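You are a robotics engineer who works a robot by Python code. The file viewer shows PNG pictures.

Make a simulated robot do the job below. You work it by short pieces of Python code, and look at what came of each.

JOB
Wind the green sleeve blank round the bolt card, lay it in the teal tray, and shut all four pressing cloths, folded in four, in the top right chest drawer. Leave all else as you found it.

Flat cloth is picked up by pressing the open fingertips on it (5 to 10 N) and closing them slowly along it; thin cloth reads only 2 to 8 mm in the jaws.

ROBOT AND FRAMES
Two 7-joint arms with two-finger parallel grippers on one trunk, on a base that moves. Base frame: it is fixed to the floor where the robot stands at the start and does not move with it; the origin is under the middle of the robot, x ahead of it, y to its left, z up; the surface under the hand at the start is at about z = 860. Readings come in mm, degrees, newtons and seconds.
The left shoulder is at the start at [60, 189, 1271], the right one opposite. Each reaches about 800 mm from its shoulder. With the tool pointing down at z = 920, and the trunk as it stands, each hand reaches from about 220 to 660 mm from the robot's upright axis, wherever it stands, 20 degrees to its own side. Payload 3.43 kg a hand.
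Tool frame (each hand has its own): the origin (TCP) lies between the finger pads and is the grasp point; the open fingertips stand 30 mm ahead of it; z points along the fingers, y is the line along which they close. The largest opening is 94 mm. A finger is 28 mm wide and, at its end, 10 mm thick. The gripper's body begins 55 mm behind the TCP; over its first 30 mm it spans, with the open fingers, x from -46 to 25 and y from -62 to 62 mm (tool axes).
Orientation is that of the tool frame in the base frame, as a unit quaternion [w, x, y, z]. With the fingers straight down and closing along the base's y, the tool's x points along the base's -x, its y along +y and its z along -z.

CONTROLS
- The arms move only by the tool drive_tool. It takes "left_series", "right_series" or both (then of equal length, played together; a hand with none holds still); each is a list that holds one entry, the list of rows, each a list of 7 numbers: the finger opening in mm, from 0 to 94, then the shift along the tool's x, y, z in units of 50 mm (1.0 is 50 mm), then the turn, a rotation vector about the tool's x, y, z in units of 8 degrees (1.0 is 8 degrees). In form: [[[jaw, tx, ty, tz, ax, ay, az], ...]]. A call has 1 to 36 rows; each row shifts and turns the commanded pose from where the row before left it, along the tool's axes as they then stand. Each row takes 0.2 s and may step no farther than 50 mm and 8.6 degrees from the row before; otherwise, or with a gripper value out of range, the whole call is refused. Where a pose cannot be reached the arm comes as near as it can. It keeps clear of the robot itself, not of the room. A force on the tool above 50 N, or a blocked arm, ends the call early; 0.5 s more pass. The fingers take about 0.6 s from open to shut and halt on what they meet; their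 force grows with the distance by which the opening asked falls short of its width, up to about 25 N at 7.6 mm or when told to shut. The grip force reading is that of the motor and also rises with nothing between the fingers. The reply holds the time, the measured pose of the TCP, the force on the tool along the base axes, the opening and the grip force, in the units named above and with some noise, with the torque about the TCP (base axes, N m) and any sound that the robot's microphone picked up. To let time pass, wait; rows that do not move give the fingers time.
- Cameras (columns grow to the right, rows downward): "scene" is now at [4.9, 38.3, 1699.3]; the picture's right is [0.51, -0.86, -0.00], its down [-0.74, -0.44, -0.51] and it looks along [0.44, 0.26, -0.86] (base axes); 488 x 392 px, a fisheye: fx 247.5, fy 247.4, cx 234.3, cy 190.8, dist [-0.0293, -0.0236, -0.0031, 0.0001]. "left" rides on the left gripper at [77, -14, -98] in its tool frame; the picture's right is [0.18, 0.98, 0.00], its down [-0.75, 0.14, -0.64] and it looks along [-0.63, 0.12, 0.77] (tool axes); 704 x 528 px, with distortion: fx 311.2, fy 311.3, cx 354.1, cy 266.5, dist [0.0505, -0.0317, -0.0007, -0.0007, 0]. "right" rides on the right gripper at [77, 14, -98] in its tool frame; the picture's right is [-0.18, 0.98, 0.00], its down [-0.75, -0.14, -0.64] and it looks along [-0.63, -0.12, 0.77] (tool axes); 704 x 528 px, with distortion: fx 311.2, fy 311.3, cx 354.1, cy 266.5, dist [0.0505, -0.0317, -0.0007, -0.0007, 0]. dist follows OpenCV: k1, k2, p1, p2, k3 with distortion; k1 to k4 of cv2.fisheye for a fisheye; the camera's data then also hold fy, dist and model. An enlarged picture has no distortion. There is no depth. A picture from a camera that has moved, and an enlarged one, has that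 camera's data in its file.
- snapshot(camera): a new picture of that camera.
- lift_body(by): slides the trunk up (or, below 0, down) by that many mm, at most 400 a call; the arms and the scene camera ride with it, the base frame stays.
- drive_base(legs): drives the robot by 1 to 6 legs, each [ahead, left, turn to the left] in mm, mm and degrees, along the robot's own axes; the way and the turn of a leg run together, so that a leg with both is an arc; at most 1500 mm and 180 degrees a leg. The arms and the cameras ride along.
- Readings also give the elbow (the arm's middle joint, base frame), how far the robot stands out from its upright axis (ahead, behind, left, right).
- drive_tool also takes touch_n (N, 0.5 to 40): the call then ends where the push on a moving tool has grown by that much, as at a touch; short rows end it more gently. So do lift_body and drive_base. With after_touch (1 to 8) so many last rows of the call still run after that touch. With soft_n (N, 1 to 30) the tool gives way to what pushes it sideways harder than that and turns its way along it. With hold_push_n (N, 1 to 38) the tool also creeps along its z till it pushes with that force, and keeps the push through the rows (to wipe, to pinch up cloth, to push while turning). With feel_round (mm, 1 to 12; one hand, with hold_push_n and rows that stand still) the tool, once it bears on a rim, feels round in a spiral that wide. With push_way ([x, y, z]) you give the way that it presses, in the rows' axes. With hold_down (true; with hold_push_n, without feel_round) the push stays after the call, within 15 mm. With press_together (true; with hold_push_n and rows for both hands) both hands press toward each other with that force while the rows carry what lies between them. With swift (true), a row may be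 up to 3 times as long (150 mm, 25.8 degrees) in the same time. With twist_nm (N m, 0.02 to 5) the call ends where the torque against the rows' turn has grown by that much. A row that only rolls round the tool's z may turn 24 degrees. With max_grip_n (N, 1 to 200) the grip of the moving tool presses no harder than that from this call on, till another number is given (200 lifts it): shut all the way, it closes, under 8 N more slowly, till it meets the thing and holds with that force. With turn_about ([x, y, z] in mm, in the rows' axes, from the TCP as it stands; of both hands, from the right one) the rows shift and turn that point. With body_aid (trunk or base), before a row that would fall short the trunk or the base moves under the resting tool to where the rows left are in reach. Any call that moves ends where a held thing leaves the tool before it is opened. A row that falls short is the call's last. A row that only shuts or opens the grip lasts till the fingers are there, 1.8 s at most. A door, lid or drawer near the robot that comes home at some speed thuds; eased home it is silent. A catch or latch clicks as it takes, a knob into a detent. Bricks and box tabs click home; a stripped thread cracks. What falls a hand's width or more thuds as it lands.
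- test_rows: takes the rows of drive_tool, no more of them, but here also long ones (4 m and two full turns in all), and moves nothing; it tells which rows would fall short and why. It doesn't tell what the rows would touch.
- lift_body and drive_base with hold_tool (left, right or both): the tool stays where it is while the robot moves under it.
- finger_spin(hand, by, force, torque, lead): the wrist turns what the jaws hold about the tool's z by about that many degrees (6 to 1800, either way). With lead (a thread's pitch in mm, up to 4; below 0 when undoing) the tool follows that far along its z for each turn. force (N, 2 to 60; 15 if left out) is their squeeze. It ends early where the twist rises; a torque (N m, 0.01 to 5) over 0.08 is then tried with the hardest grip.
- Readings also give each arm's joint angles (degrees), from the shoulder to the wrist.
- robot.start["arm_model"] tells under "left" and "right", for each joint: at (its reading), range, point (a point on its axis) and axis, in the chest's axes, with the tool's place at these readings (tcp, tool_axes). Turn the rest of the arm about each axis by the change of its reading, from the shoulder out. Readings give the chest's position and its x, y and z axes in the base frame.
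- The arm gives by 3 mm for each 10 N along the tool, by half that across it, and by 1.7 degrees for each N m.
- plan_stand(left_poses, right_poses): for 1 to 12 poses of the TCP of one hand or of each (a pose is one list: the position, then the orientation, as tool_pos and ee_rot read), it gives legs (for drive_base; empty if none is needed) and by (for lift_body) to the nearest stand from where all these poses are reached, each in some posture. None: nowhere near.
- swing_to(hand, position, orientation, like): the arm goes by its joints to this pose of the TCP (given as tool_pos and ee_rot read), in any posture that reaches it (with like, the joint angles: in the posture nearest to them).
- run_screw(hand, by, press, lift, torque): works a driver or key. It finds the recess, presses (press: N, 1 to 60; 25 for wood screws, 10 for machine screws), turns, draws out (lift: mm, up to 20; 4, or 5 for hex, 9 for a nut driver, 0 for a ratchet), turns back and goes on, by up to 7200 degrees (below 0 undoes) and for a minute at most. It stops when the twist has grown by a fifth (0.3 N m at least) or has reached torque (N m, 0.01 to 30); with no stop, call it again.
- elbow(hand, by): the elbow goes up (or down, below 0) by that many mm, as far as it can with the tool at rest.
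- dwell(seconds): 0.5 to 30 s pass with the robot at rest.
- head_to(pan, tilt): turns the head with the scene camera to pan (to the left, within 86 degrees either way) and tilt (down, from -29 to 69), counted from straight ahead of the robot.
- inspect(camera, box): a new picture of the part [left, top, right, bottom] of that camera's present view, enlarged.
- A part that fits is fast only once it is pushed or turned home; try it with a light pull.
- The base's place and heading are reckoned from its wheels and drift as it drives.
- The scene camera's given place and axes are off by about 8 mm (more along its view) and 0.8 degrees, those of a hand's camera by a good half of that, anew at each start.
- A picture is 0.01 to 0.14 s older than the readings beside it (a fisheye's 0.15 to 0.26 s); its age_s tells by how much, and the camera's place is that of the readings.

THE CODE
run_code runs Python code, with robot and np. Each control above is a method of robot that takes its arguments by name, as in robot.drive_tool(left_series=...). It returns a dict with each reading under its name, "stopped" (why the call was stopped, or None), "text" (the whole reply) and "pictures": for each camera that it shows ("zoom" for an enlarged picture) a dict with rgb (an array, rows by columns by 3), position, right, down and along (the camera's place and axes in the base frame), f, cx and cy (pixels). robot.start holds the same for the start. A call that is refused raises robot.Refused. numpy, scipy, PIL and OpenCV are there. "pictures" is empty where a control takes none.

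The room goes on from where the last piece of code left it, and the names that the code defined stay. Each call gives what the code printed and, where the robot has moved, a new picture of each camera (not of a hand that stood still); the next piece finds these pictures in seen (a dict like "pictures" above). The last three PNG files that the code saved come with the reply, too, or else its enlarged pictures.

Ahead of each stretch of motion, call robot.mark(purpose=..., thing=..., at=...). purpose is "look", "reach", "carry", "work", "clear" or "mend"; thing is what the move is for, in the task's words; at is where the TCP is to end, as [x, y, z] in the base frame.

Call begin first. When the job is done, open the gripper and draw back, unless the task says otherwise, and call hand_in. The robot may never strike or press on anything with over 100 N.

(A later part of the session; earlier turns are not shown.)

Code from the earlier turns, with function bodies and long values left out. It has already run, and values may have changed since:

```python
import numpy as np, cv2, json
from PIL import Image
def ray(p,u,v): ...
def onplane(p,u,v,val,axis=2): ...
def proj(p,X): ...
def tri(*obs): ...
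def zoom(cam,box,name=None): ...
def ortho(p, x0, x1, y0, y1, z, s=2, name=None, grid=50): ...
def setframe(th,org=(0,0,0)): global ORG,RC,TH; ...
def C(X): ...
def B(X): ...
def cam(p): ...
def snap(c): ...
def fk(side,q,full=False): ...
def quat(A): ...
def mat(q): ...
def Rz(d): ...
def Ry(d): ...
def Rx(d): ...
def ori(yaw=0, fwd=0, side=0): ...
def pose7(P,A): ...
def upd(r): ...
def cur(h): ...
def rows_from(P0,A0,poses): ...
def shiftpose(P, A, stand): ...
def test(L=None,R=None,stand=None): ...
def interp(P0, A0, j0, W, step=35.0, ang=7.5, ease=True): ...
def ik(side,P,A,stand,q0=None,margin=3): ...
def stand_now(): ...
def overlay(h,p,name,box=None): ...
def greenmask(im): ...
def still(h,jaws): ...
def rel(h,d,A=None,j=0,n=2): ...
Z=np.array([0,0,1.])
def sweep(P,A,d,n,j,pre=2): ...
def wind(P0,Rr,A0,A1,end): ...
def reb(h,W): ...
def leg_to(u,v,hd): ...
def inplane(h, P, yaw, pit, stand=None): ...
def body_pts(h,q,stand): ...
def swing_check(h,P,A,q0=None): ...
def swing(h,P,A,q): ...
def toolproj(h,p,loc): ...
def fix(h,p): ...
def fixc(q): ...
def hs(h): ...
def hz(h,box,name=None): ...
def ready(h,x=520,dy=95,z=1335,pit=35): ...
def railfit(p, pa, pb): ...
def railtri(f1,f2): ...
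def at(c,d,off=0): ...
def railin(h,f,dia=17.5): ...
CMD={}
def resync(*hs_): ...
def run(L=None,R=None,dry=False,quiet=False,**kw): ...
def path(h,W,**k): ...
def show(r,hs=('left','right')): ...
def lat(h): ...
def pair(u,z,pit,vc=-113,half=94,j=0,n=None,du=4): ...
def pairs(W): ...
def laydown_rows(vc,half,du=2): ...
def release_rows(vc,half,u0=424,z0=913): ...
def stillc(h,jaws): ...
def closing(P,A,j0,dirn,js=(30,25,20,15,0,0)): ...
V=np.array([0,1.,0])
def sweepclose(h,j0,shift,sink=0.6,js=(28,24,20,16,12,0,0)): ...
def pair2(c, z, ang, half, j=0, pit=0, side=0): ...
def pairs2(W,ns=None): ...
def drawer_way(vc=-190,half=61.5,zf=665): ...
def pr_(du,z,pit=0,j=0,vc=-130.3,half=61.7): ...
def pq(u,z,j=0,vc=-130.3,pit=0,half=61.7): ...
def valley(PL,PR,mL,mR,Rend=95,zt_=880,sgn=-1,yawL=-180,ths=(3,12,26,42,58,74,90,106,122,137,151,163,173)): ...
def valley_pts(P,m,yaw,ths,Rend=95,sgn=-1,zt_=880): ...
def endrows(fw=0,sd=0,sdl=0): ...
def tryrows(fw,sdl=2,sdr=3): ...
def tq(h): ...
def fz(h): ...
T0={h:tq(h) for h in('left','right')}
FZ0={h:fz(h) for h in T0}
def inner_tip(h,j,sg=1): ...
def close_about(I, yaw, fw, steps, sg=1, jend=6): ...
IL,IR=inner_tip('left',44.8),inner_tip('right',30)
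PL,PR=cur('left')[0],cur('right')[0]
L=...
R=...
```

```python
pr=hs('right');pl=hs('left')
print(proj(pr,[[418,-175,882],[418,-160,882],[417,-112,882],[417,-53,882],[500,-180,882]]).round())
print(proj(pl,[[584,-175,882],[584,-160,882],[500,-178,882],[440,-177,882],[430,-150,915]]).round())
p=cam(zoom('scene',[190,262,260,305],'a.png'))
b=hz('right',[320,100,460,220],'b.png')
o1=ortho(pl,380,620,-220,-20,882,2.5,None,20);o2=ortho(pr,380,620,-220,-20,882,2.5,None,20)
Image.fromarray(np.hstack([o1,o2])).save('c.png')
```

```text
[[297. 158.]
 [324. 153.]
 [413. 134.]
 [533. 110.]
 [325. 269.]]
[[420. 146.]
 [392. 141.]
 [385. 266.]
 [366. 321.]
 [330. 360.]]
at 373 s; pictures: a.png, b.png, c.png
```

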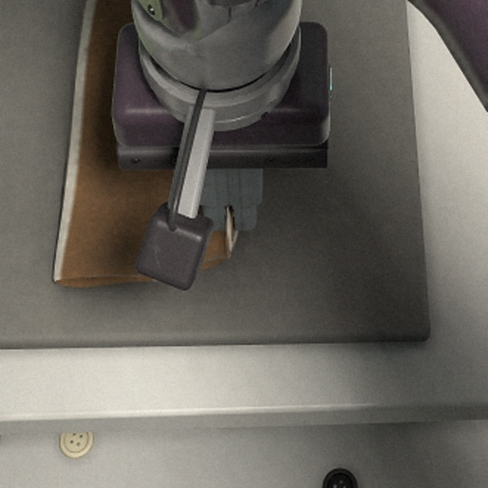

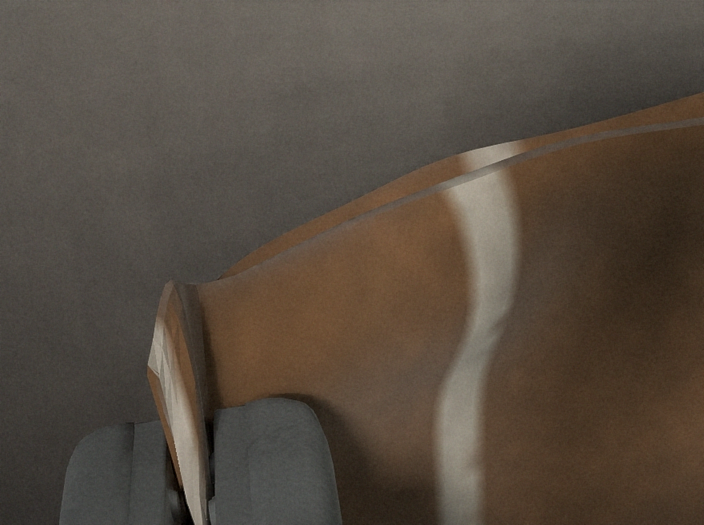

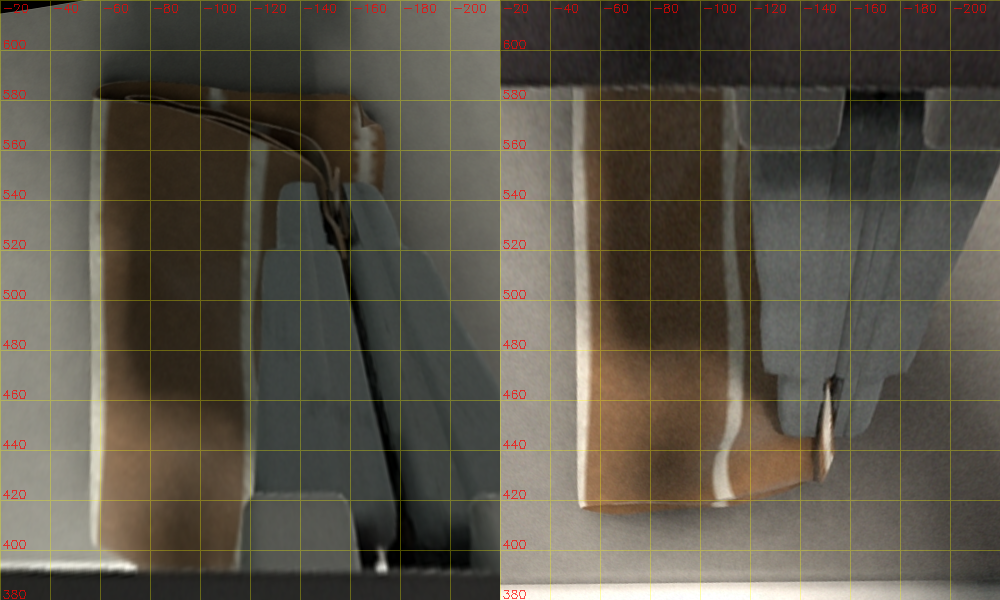

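```python
robot.mark(purpose='mend',thing='brown pressing cloth',at=list(B([560,-165,908])))
I=np.array([560,-143.5,881.5])
L=[(np.array([559,-147,935.]),ori(-180,0,3),0)]+close_about(I,-180,0,[(0,6,8),(14,7,7),(26,7.5,6),(35,8,4.5),(35,8,2),(35,8,0)])
R=[(np.array([432,-149,938.]),ori(0,3,4),0)]+[(np.array([431,-155,920.]),ori(0,5,8),0)]*6
t=run(L,R,dry=True)
if 'every row' in t:
    r=run(L,R)
    T0['left']=tq('left');FZ0['left']=fz('left')
    AL=ori(-180,0,8)
    r=run([(CMD['left'][0],AL,35)]*6,None,hold_push_n=5)
    h='left';dT=tq(h)-T0[h];dF=fz(h)-FZ0[h];print(h,dT.round(3),dF.round(1),'lever',1000*(dT[0]-0.03*dF[1])/dF[2],inner_tip('left',35))
    a=hz('left',[280,110,480,270],'a.png')
```

```text
7 rows: every row is in reach
t 375.1 stopped: None
left P [ 560.4 -163.8  912.6] z [-0.    0.13 -0.99] w 35.0 gf 0.0 F [ 0.2  0.2 -0.1] q [ -22   69    8   58  -10   48 -151]
right P [ 431.2 -155.   919.4] z [ 0.09  0.13 -0.99] w 3.0 gf 24.7 F [-0.5 -0.7  0.1] q [-29  51  11 102  26   9   4]
t 375.8 stopped: None
left P [ 559.8 -163.9  911.3] z [-0.    0.13 -0.99] w 35.0 gf 0.1 F [ 0.1  0.2 -0.3] q [ -22   69    9   58  -10   48 -151]
left [-0.002 -0.01  -0.01 ] [-0.1  0.  -0.2] lever 13.514259903154365 [ 559.596578   -142.53744823  883.88685332]
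at 376 s; pictures: scene, right, left, a.png
```

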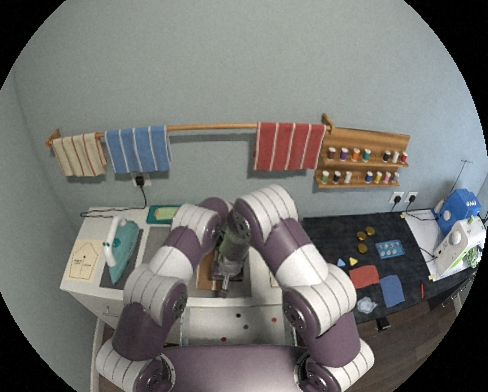

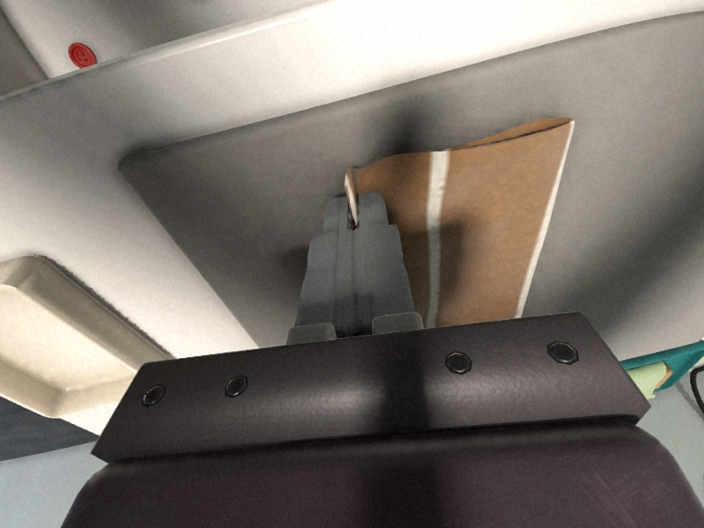

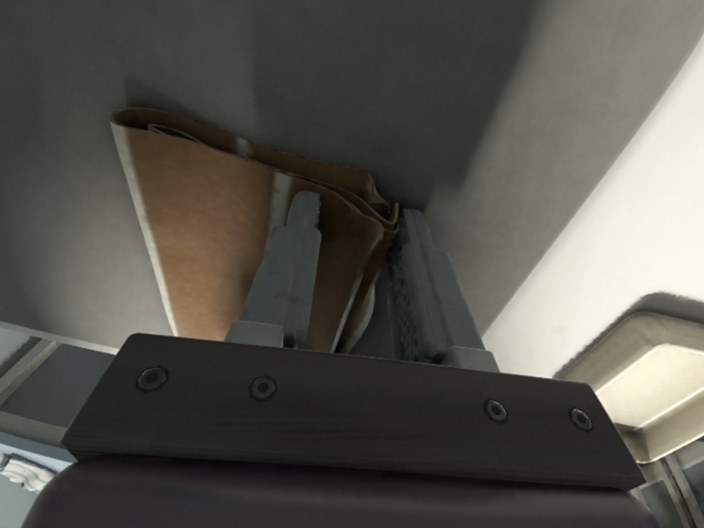

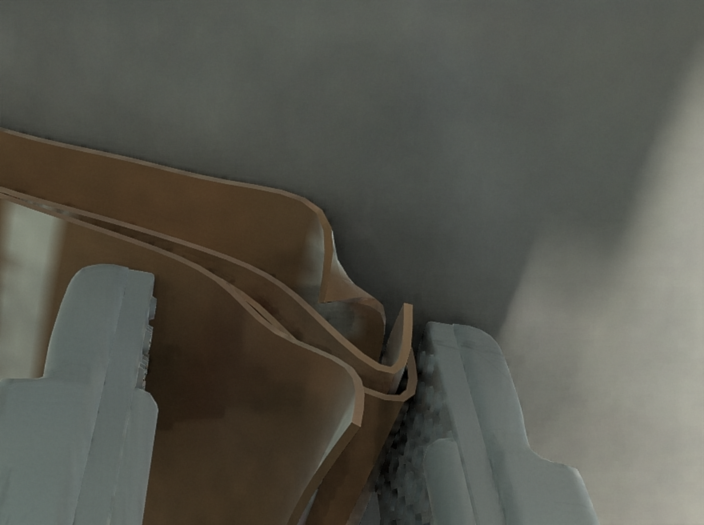

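```python
resync('left')
PLc,ALc=cur('left');PRc,ARc=cur('right')
for fw,sd,z in((5,8,912),(6,11,912),(8,11,912),(8,13,912)):
    A2=ori(0,fw,sd);P2=PRc+(ARc[:,2]-A2[:,2])*30;P2[2]=z
    A1=ori(-180,0,7.5)
    print(fw,sd,test([(PLc,A1,35),(PLc-Z*6,A1,35),(PLc-Z*6+V*13,A1,35)],[(P2,A2,0)]*3)[:140])
```

```text
5 8 every row is in reach
6 11 every row is in reach
8 11 every row is in reach
8 13 every row is in reach
at 376 s; pictures: scene
```

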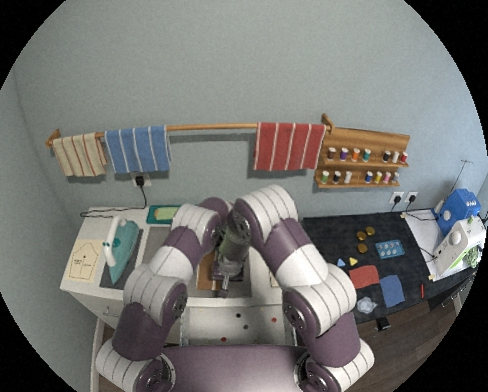

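```python
AR=ori(0,6,11);P2=PRc+(ARc[:,2]-AR[:,2])*30;P2[2]=913
AL=ori(-180,0,7.5)
r=run([(PLc,AL,35),(PLc-Z*1.5-V*0.5,AL,35),(PLc-Z*2.5-V*0.5,AL,35)],[(P2,AR,0)]*3)
r=run([(CMD['left'][0],AL,35)]*5,None,hold_push_n=5)
h='left';dT=tq(h)-T0[h];dF=fz(h)-FZ0[h];print(h,dT.round(3),dF.round(1),'lever',1000*(dT[0]-0.03*dF[1])/dF[2],inner_tip('left',35))
a=hz('left',[280,110,480,270],'a.png')
```

```text
t 376.6 stopped: None
left P [ 560.1 -164.4  909. ] z [-0.    0.13 -0.99] w 35.0 gf 0.1 F [ 0.1 -0.   0.1] q [ -22   68   12   54   -9   49 -152]
right P [ 430.5 -156.9  916.2] z [ 0.1   0.19 -0.98] w 3.0 gf 25.0 F [-2.1 -0.4  8.1] q [-28  46  21  97  52   9 -23]
t 378.1 stopped: None
left P [ 559.9 -164.6  908.5] z [-0.    0.13 -0.99] w 35.0 gf 0.3 F [-0.8 -0.9  4.4] q [ -22   68   12   54   -9   48 -152]
left [-0.122 -0.046 -0.04 ] [-1.  -1.   4.5] lever -20.428138086926882 [ 559.98690993 -143.40064337  880.99651708]
at 379 s; pictures: scene, right, a.png
```

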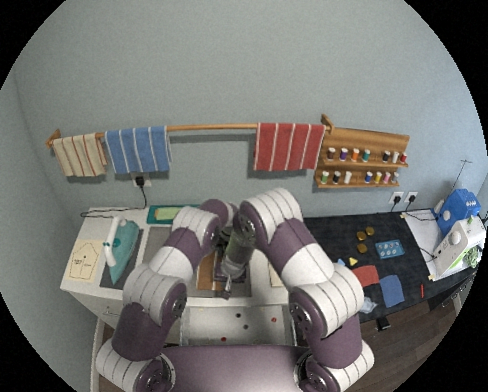

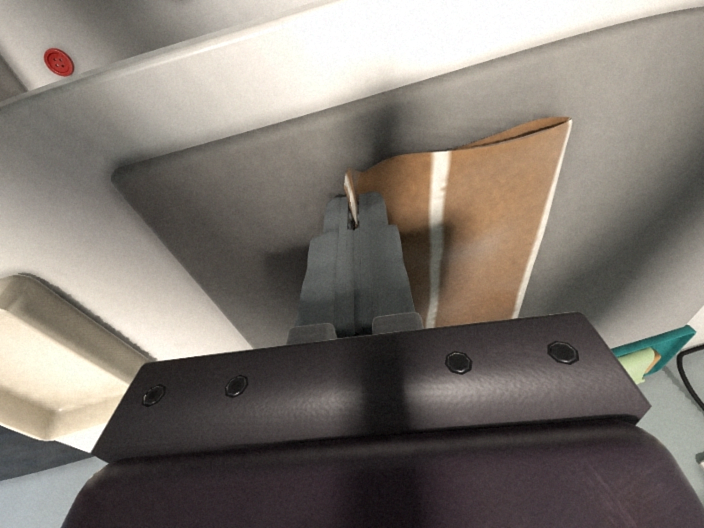

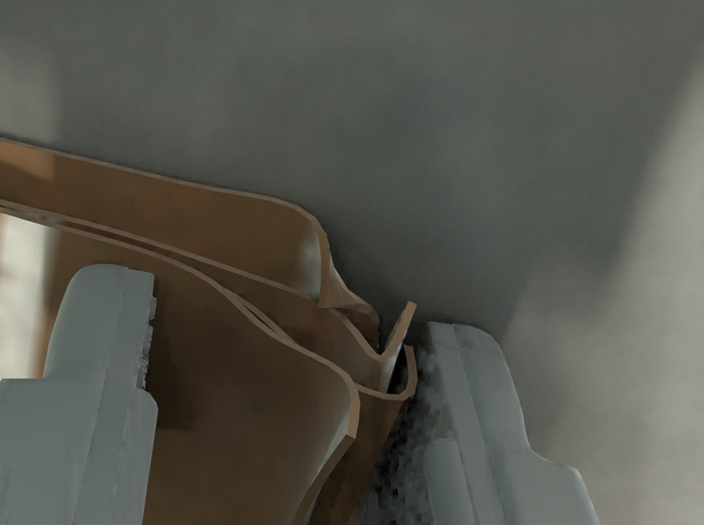

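```python
I=inner_tip('left',35)
CMD['left']=(cur('left')[0]-Z*1.4,AL)
L=close_about(I,-180,0,[(31,7.5,-2.0),(27,7.5,-2.5),(23,7.5,-3.0),(19,7.5,-3.3),(14,7.5,-3.3),(0,7.5,-3.1),(0,7.5,-2.8)],jend=8)
R=[(CMD['right'][0]+Z*4,AR,0)]*len(L)
r=run(L,R)
a=hz('left',[280,110,480,270],'a.png')
PL,PR=cur('left')[0],cur('right')[0]
resync()
L=[(PL+Z*4,ori(-180,0,7),0),(PL+Z*9,ori(-180,0,5),0),(np.array([559,-148,934.]),ori(-180,0,2),0),(np.array([558,-142,955.]),ori(-180),0)]
R=[(PR+Z*1,ori(0,6,10),0),(PR+Z*4,ori(0,5,8),0),(np.array([431,-152,935.]),ori(0,3,4),0),(np.array([432,-144,955.]),ori(0,2),0)]
r=run(L,R)
b=hz('left',[240,100,480,290],'b.png')
```

```text
t 381.3 stopped: None
left P [ 560.3 -152.5  908.7] z [ 0.01  0.14 -0.99] w 7.5 gf 7.8 F [ 0.1 -2.5  4.2] q [ -21   67   13   56  -10   47 -152]
right P [ 430.6 -157.6  916.8] z [ 0.1   0.19 -0.98] w 3.0 gf 24.9 F [-0.4 -0.3  1.7] q [-28  46  20  98  51   9 -22]
t 382.7 stopped: None
left P [ 557.3 -139.8  952.9] z [-0.01 -0.01 -1.  ] w 6.5 gf 5.2 F [0.3 0.1 0.3] q [ -16   57   15   64    0   44 -164]
right P [ 431.8 -142.9  954.6] z [ 0.04 -0.01 -1.  ] w 3.0 gf 25.5 F [-0.5  0.  -0.7] q [-33  56  -6 105  -4  23  36]
at 383 s; pictures: scene, right, left, a.png, b.png
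```

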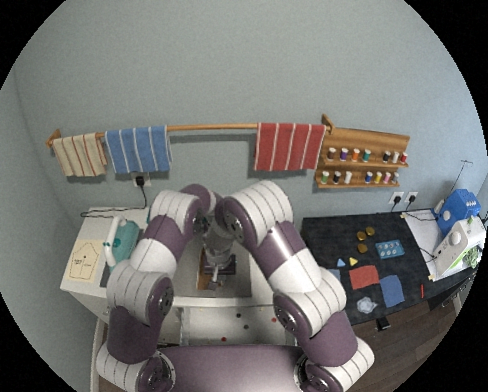

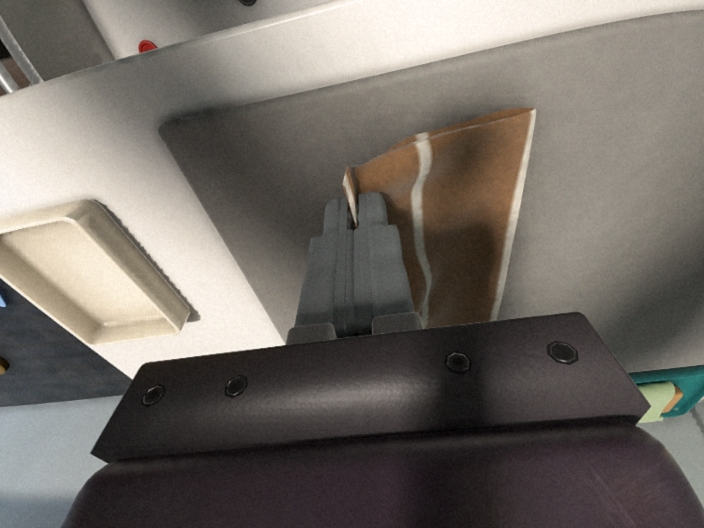

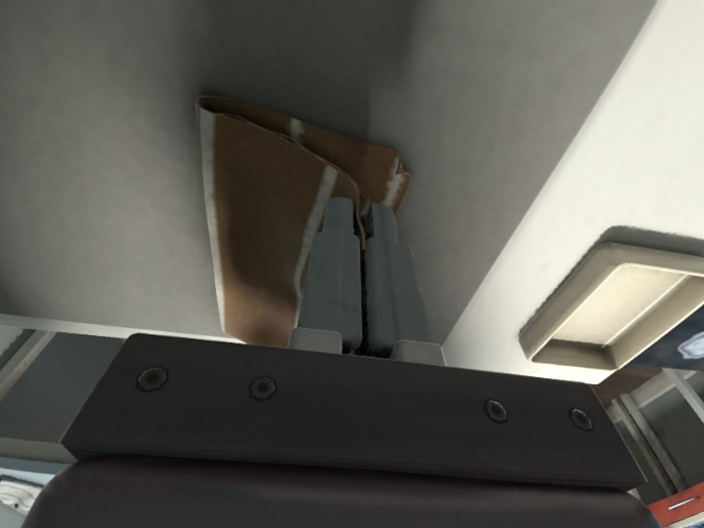

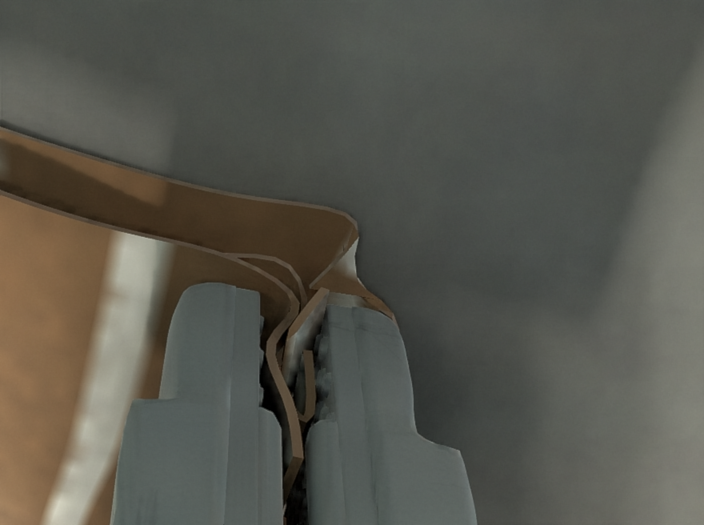

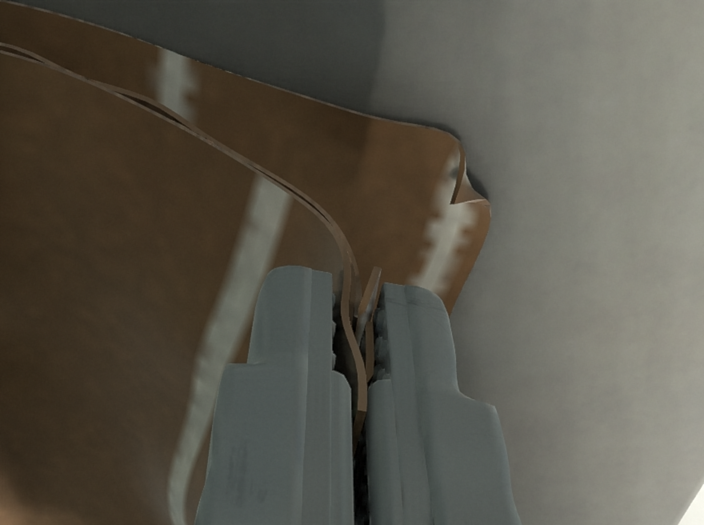

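```python
pl=hs('left');o1=ortho(pl,500,600,-200,-100,878,6,'c.png',10)
I=np.array([560,-125.5,881.0])
L=[(np.array([559,-134,935.]),ori(-180,0,3),0)]+close_about(I,-180,0,[(0,5,9),(14,6,7),(25,6,6),(32,6,4.5),(32,6,2),(32,6,0)])
R=[(np.array([432,-148,940.]),ori(0,4,5),0)]+[(np.array([430.5,-152,922.]),ori(0,6,10),0)]*6
t=run(L,R,dry=True)
if 'every row' in t:
    r=run(L,R)
    T0['left']=tq('left');FZ0['left']=fz('left')
    AL=ori(-180,0,6)
    r=run([(CMD['left'][0],AL,32)]*6,None,hold_push_n=6)
    h='left';dT=tq(h)-T0[h];dF=fz(h)-FZ0[h];print(h,dT.round(3),dF.round(1),'lever',1000*(dT[0]-0.03*dF[1])/dF[2],inner_tip('left',32))
    a=hz('left',[280,110,480,270],'a.png')
```

```text
7 rows: every row is in reach
t 384.6 stopped: None
left P [ 560.7 -145.5  909.5] z [ 0.    0.11 -0.99] w 31.5 gf 0.1 F [-0.6  0.1  2.8] q [ -19   65   14   57   -9   45 -155]
right P [ 430.6 -151.7  921.9] z [ 0.11  0.17 -0.98] w 3.0 gf 24.9 F [ 0.  -0.9  0.6] q [-29  52   7 106  47   8 -17]
t 386.0 stopped: None
left P [ 560.7 -145.5  909.4] z [ 0.    0.11 -0.99] w 31.5 gf 0.1 F [-1.1  1.1  5.2] q [ -19   66   14   57   -8   45 -155]
left [-0.017  0.014  0.   ] [-0.5  0.9  2.4] lever -18.88563459636783 [ 560.89061198 -126.30753569  881.30605222]
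at 386 s; pictures: scene, right, left, c.png, a.png
```

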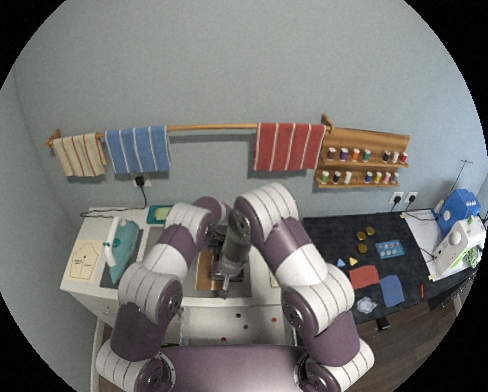

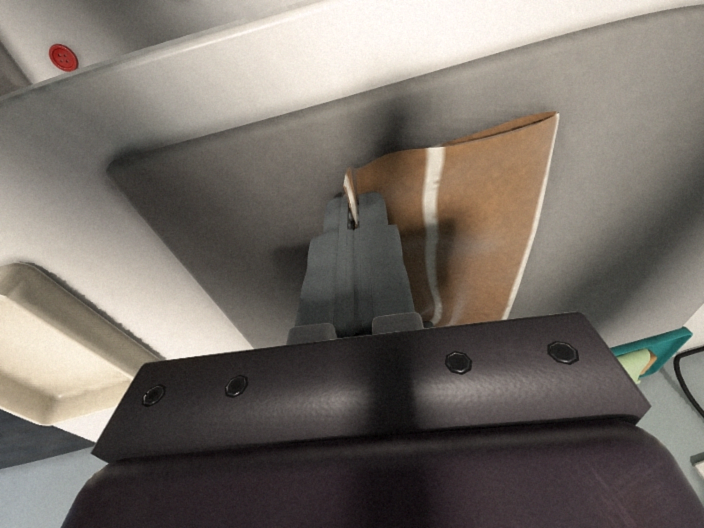

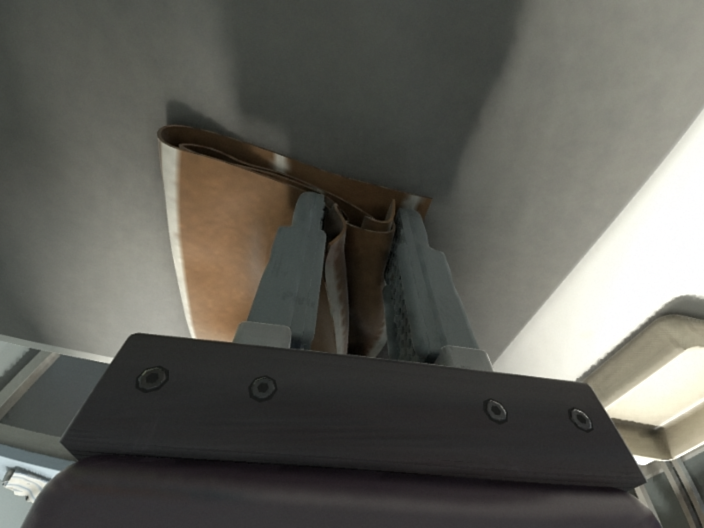

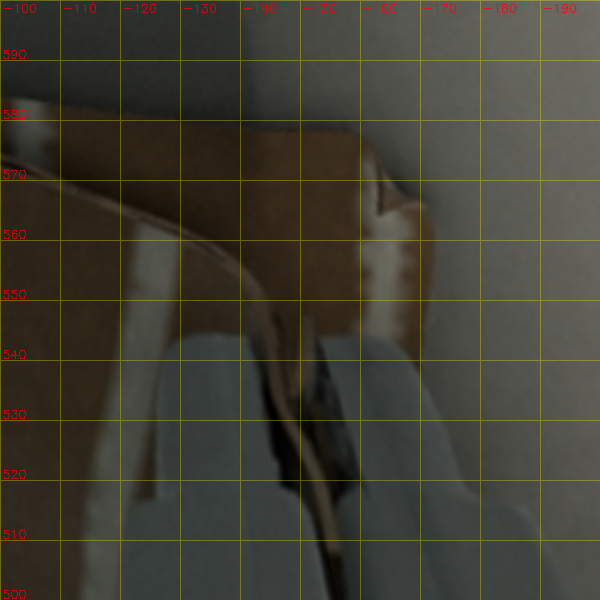

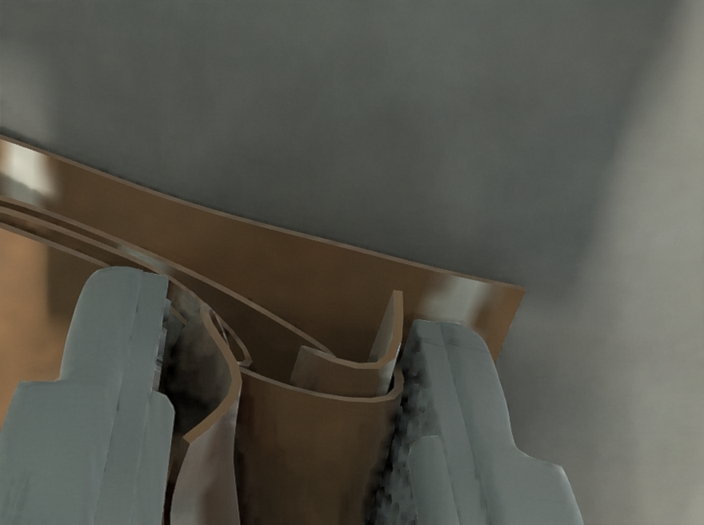

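```python
I=inner_tip('left',32)
CMD['left']=(cur('left')[0]-Z*1.6,AL)
L=close_about(I,-180,0,[(29,6,-2.0),(26,6.5,-2.3),(23,7,-2.5),(20,7.5,-2.7),(16,8,-2.9),(12,8,-3.0),(0,8,-3.0),(0,8,-2.8)],jend=8)
r=run(L,None)
a=hz('left',[280,110,480,270],'a.png')
PL,PR=cur('left')[0],cur('right')[0]
resync()
L=[(PL+Z*4,ori(-180,0,7),0),(PL+Z*9,ori(-180,0,5),0),(np.array([559,-131,934.]),ori(-180,0,2),0),(np.array([558,-128,955.]),ori(-180),0)]
R=[(PR+Z*1,ori(0,6,9),0),(PR+Z*4,ori(0,5,7),0),(np.array([431,-146,938.]),ori(0,3,4),0),(np.array([432,-139,958.]),ori(0,2),0)]
r=run(L,R)
b=hz('left',[240,100,480,290],'b.png')
```

```text
t 388.0 stopped: None
left P [ 561.3 -135.3  909.1] z [ 0.    0.14 -0.99] w 10.2 gf 23.5 F [-0.9 -2.4  4.5] q [ -19   65   14   58  -11   46 -154]
t 389.4 stopped: None
left P [ 558.1 -126.6  952.8] z [-0.01  0.01 -1.  ] w 10.2 gf 23.6 F [-0.1  0.1 -0.4] q [ -15   56   16   65    0   44 -164]
right P [ 431.9 -138.   957.7] z [ 0.03  0.   -1.  ] w 3.0 gf 24.8 F [-0.1  0.2 -0.7] q [-34  58 -10 106  -2  24  36]
at 389 s; pictures: scene, right, left, a.png, b.png
```

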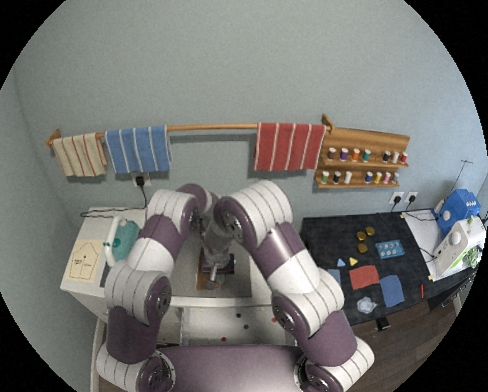

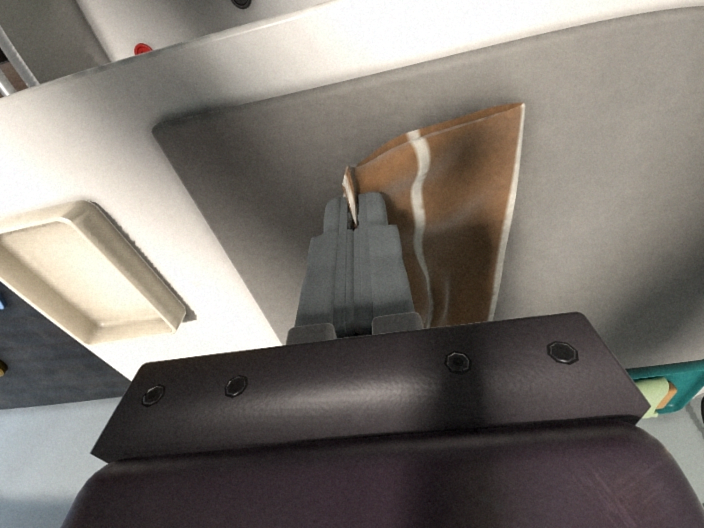

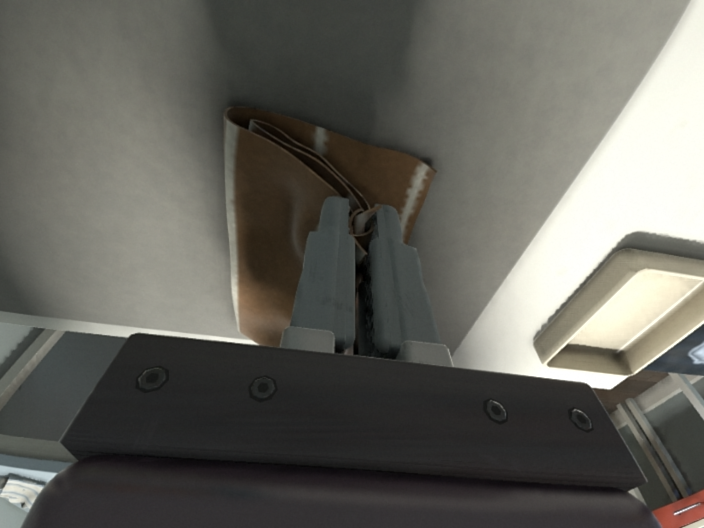

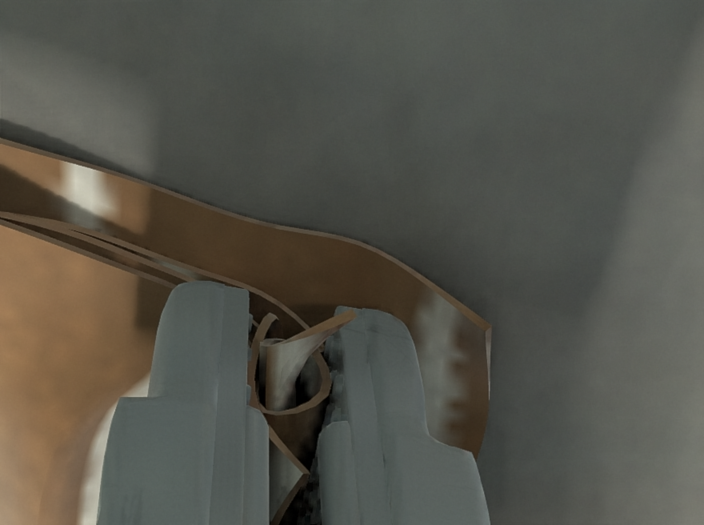

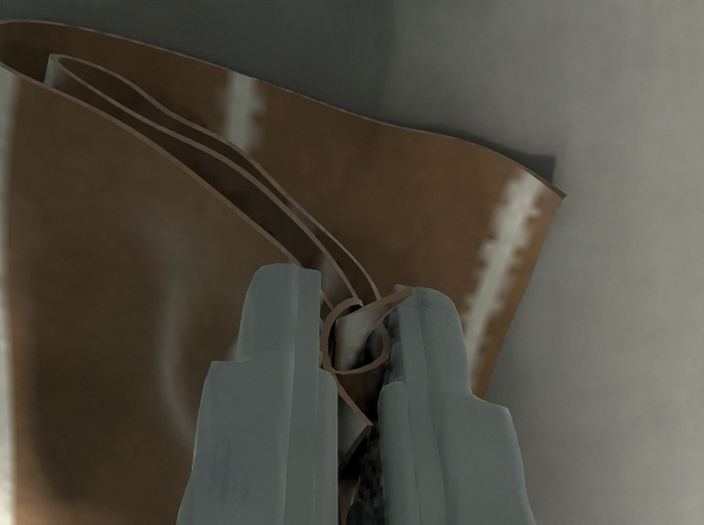

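```python
PL=cur('left')[0];PR=cur('right')[0];rad=np.linalg.norm((PR-PL)[:2])-1;a0=np.degrees(np.arctan2(PR[1]-PL[1],PR[0]-PL[0]))%360
print(rad,a0)
L=[];R=[];n=12
for i in range(1,n+1):
    s=i/n;a_=a0+(270-a0)*s;c=PL+np.array([-10*s,10*s,8*s])
    L.append((c,ori(-180+90*s),0));R.append((c+rad*np.array([np.cos(np.radians(a_)),np.sin(np.radians(a_)),0])+Z*5,ori(90*s,2*(1-s)),0))
t=run(L,R,dry=True)
if 'every row' in t:
    r=run(L,R)
    pr=hs('right');pl=hs('left')
    o1=ortho(pl,420,640,-280,-60,880,2.5,None,20);o2=ortho(pr,420,640,-280,-60,880,2.5,None,20)
    Image.fromarray(np.hstack([o1,o2])).save('c.png')
    b=hz('left',[240,80,480,270],'b.png')
```

```text
125.64817408869352 185.17590361574673
12 rows: every row is in reach
t 392.3 stopped: None
left P [ 547.8 -117.1  960.8] z [ 0. -0. -1.] w 6.2 gf 13.8 F [ 0.3 -1.9 -0.7] q [-14  52  18  69   0  41 -76]
right P [ 548.5 -241.5  965.8] z [ 0.  0. -1.] w 3.0 gf 25.3 F [-0.2  1.8 -0.2] q [-16  66 -12  86   0  40 -75]
at 394 s; pictures: scene, right, left, c.png, b.png
```

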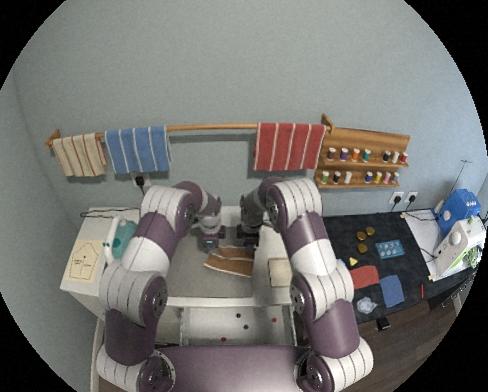

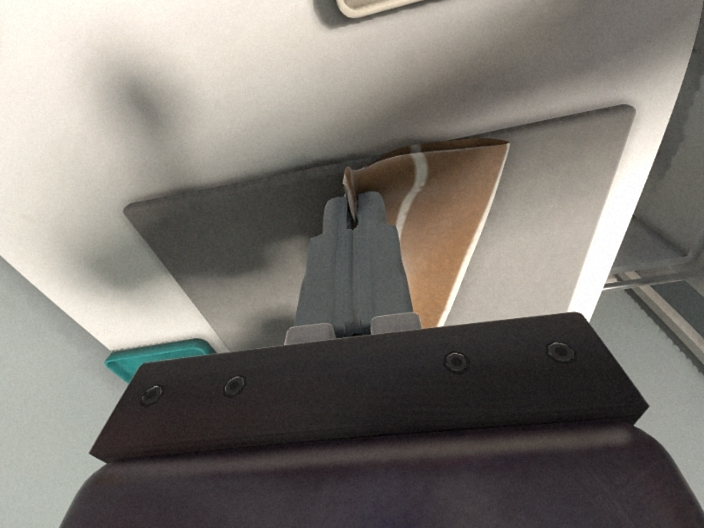

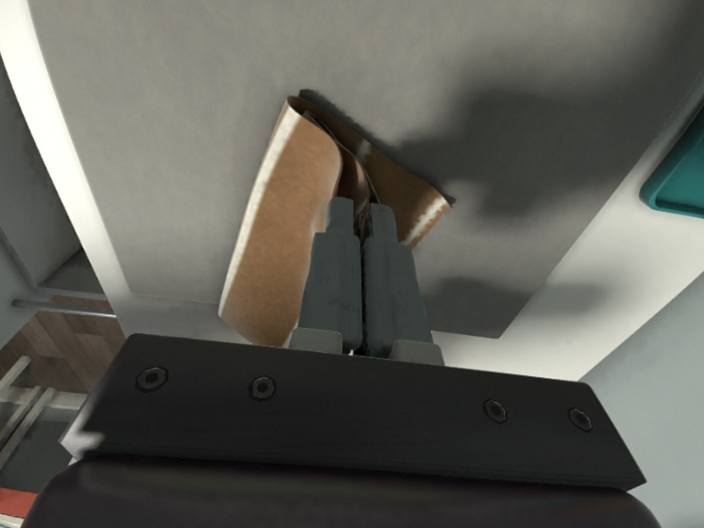

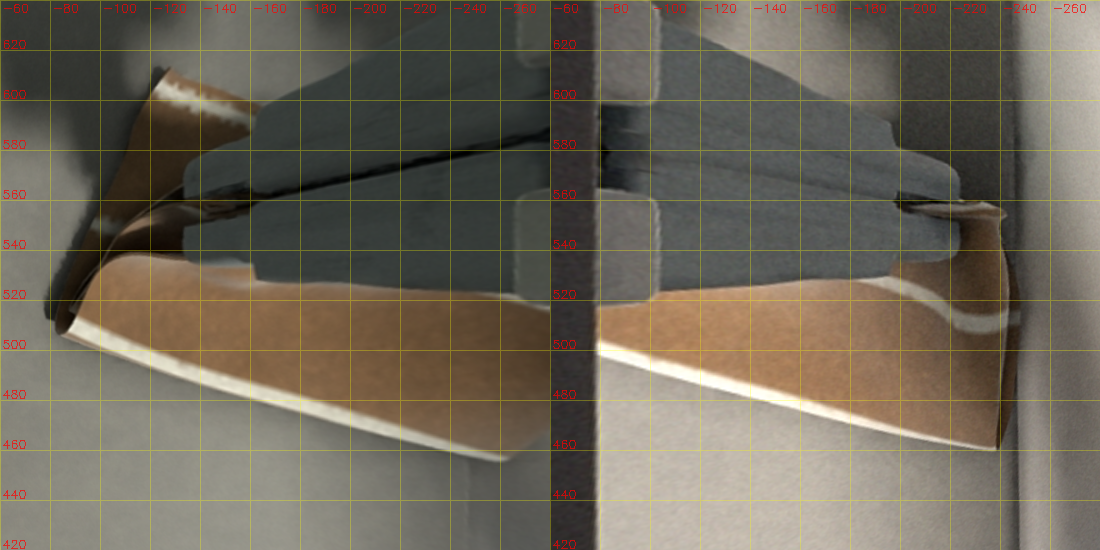

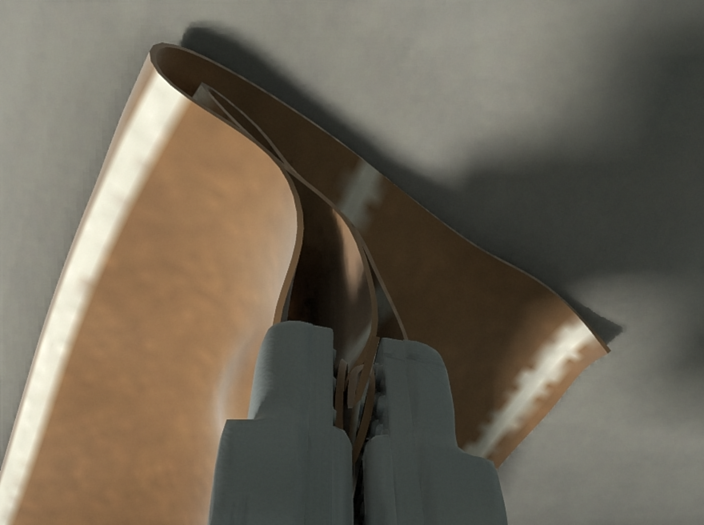

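```python
r=upd(robot.drive_base(legs=[[50,0,0]],hold_tool='both'));resync();show(r);print(stand_now())
def oriv(dirn,lean,h):
    # closing line along dirn (pointing outward, over the edge); the outer finger lower by lean
    a_=np.degrees(np.arctan2(dirn[1],dirn[0]));return Rz(a_)@ori(-90 if h=='left' else 90,-lean)
def about(I,dirn,h,steps,jend=6):
    W=[]
    for j,s,dz in steps:
        A=oriv(dirn,s,h);y=A[:,1]*np.sign(A[:,1]@dirn)
        W.append((np.array(I,float)-30*A[:,2]+y*max(j,jend)/2+Z*dz,A,j))
    return W
dn=np.array([np.cos(np.radians(-23)),np.sin(np.radians(-23)),0])
I=np.array([575.5,-130,881])
PL=cur('left')[0]
L=interp(*cur('left'),0,[([563,-123,945],Rz(-12)@ori(-90,-2),0,2)])+about(I,dn,'left',[(0,4,20),(0,5,12),(16,5.5,10),(30,5.5,9),(37,5.5,8),(37,5.5,7)])
R=[(cur('right')[0]+np.array([0,-1,0]),Rz(-12*min(1,(i+1)/3))@ori(90),0) for i in range(len(L))]
t=run(L,R,dry=True)
if 'every row' in t:
    r=run(L,R)
    pl=hs('left');o1=ortho(pl,530,640,-190,-80,882,5,'c.png',10)
    b=hz('left',[280,110,480,270],'b.png')
```

```text
t 401.1 stopped: None
left P [ 547.3 -117.7  961.6] z [ 0. -0. -1.] w 6.2 gf 13.8 F [ 0.1 -0.7 -0.3] q [-16  42  24  81   0  32 -74]
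right P [ 547.3 -242.   965.8] z [ 0.  0. -1.] w 3.0 gf 24.8 F [-0.4  1.4 -0.4] q [-17  58  -8 100   0  30 -73]
(np.float64(62.2), np.float64(-185.9), np.float64(0.1), 1227.1)
8 rows: every row is in reach
Traceback (most recent call last):
  File "code177", line 18, in <module>
    r=run(L,R)
  File "code74", line 14, in run
    r=upd(robot.drive_tool(**ser,**kw))
          ~~~~~~~~~~~~~~~~^^^^^^^^^^^^
Refused: row 3 steps farther than a row can; nothing moved
at 401 s; pictures: scene
```

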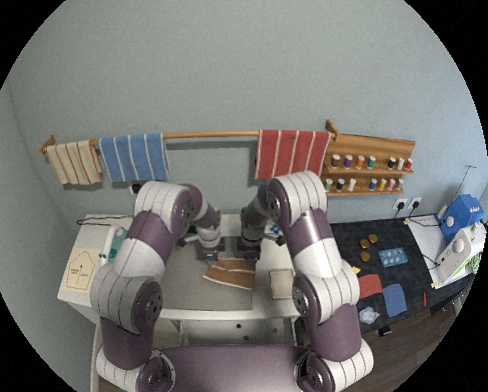

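```python
W=about(I,dn,'left',[(0,4,20),(0,5,12),(16,5.5,10),(30,5.5,9),(37,5.5,8),(37,5.5,7)])
L=interp(*cur('left'),0,[W[0]+(4,)])+W[1:]
R=[(cur('right')[0]+np.array([0,-1,0]),Rz(-12*min(1,(i+1)/4))@ori(90),0) for i in range(len(L))]
t=run(L,R,dry=True)
if 'every row' in t:
    r=run(L,R)
    pl=hs('left');o1=ortho(pl,530,640,-190,-80,882,5,'c.png',10)
    b=hz('left',[280,110,480,270],'b.png')
```

```text
9 rows: every row is in reach
t 404.1 stopped: None
left P [ 595.7 -137.5  915.6] z [-0.09  0.04 -1.  ] w 37.0 gf 0.0 F [-0.1  0.2  0. ] q [-17  64  15  59  -1  48 -96]
right P [ 548.2 -242.7  966.2] z [-0.  0. -1.] w 3.0 gf 24.9 F [-0.1  0.6 -0.7] q [-17  58  -8  99   0  31 -61]
at 404 s; pictures: scene, right, left, c.png, b.png
```

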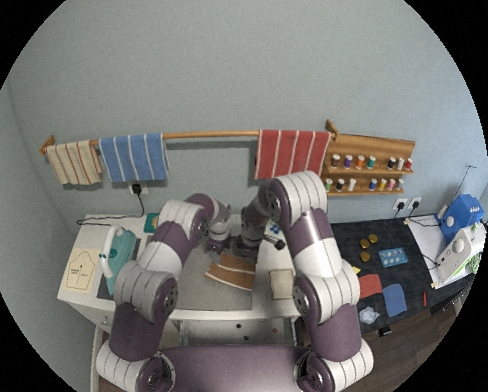

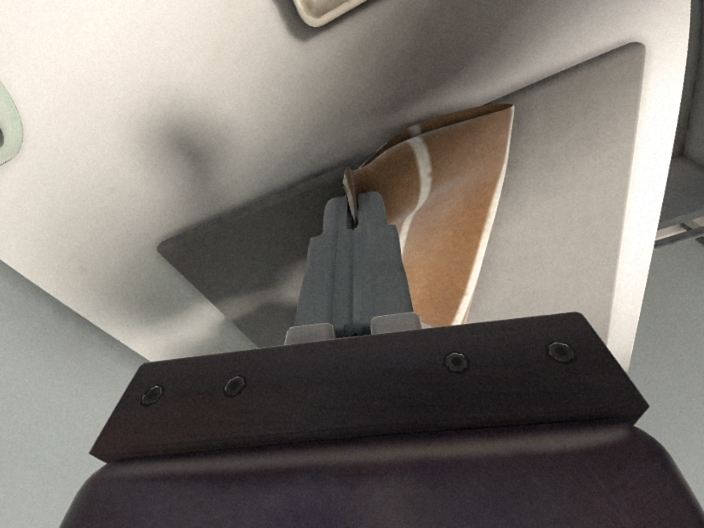

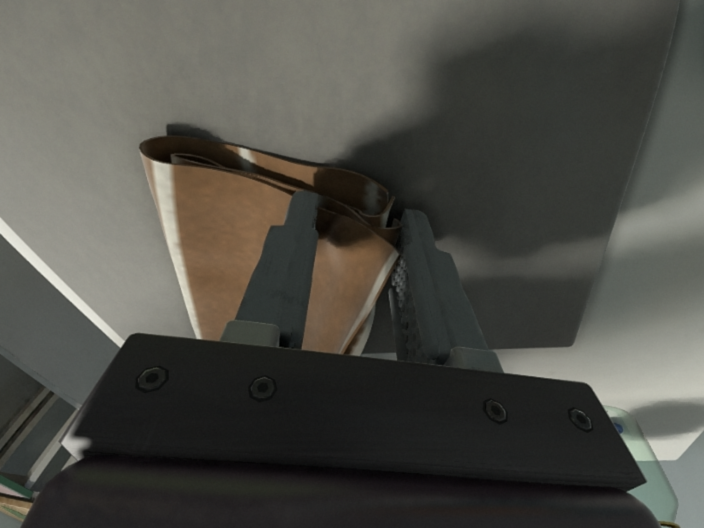

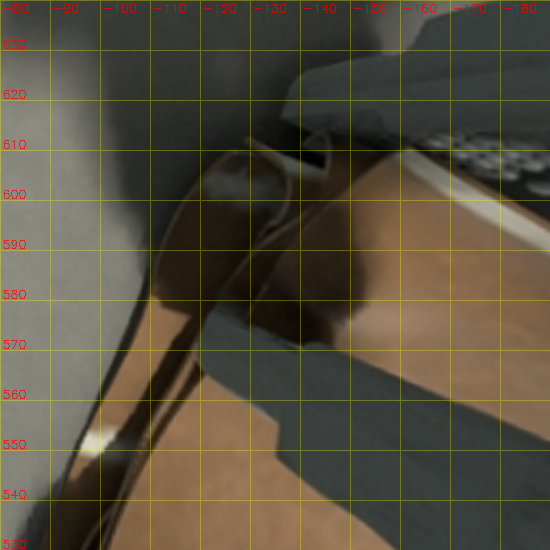

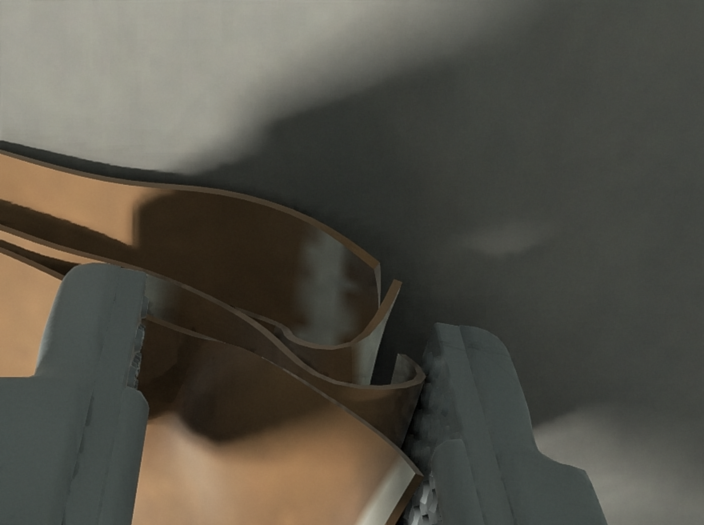

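```python
T0['left']=tq('left');FZ0['left']=fz('left')
W=about(I+dn*0.5,dn,'left',[(37,4.5,3),(37,4.5,0)])
r=run(W,None,quiet=True)
AL=W[-1][1]
r=run([(CMD['left'][0],AL,37)]*6,None,hold_push_n=9)
def lever(h,dirn):
    dT=tq(h)-T0[h];dF=fz(h)-FZ0[h];ax=np.cross(dirn,Z)
    return round(1000*(dT@ax-0.03*(dF@dirn))/dF[2],1),dF.round(1)
print('lever toward outer',lever('left',dn))
b=hz('left',[280,110,480,270],'b.png')
```

```text
t 406.3 stopped: None
left P [ 595.6 -137.5  906.9] z [-0.07  0.03 -1.  ] w 37.0 gf 0.1 F [-0.5  1.4  9.3] q [-17  64  16  59  -1  46 -96]
lever toward outer (np.float64(-1.7), array([-0.5,  1.2,  9.3]))
at 406 s; pictures: scene, left, b.png
```

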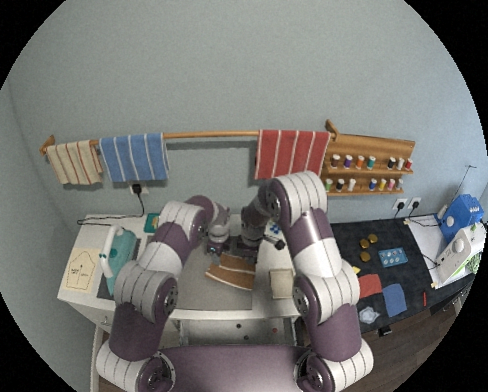

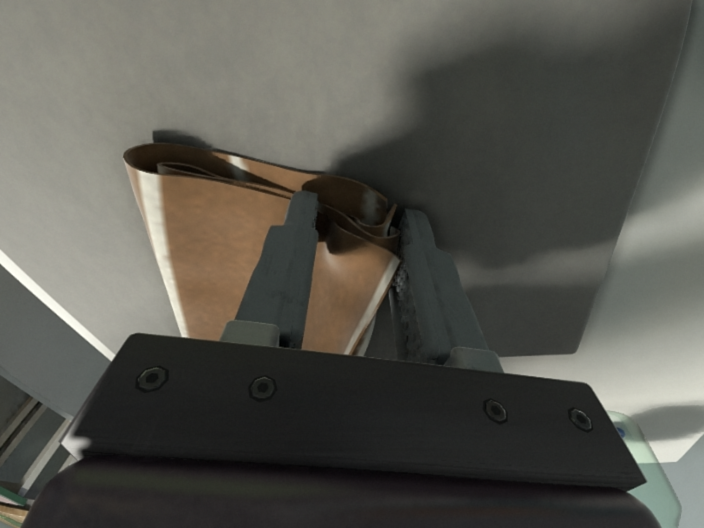

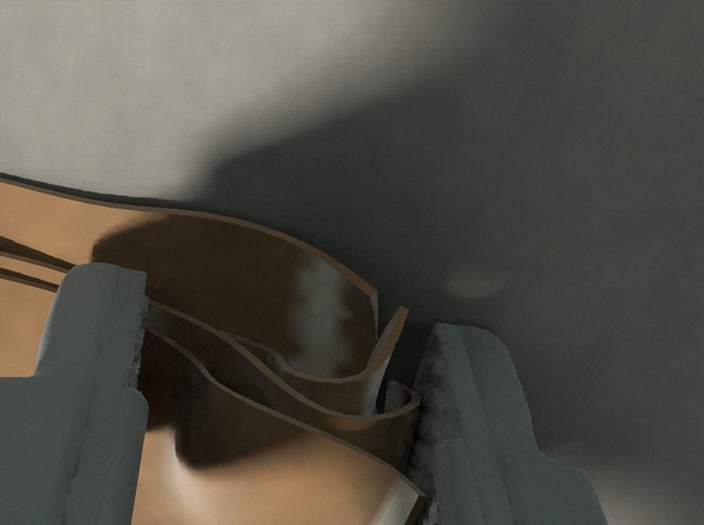

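```python
P,A=cur('left');y=A[:,1]*np.sign(A[:,1]@dn);I=P+30*A[:,2]-y*37/2
CMD['left']=(P-Z*2.7,AL)
W=about(I,dn,'left',[(33,4.7,-2.8),(29,5.2,-2.8),(25,6,-2.7),(21,7,-2.5),(17,8,-2.2),(12,8,-2.0),(0,8,-1.5),(0,8,-1.0),(0,8,-0.5)],jend=9)
r=run(W,None)
a=hz('left',[280,110,480,270],'a.png')
P,A=cur('left');resync('left')
r=run(path('left',[(P+Z*5,A,0,1),(P+np.array([-4,2,22]),oriv(dn,4,'left'),0,1),(P+np.array([-10,5,48]),oriv(dn,0,'left'),0,1)]),None)
b=hz('left',[240,80,480,270],'b.png')
```

```text
t 408.2 stopped: None
left P [ 585.4 -133.5  908.3] z [-0.13  0.05 -0.99] w 8.0 gf 24.2 F [ 1.1 -2.2  4.5] q [-17  64  15  59  -1  50 -96]
t 409.4 stopped: None
left P [ 574.  -127.8  954.1] z [-0.    0.01 -1.  ] w 6.5 gf 20.1 F [ 0.2  0.1 -0.4] q [-16  48  21  73  -1  37 -96]
at 409 s; pictures: scene, left, a.png, b.png
```

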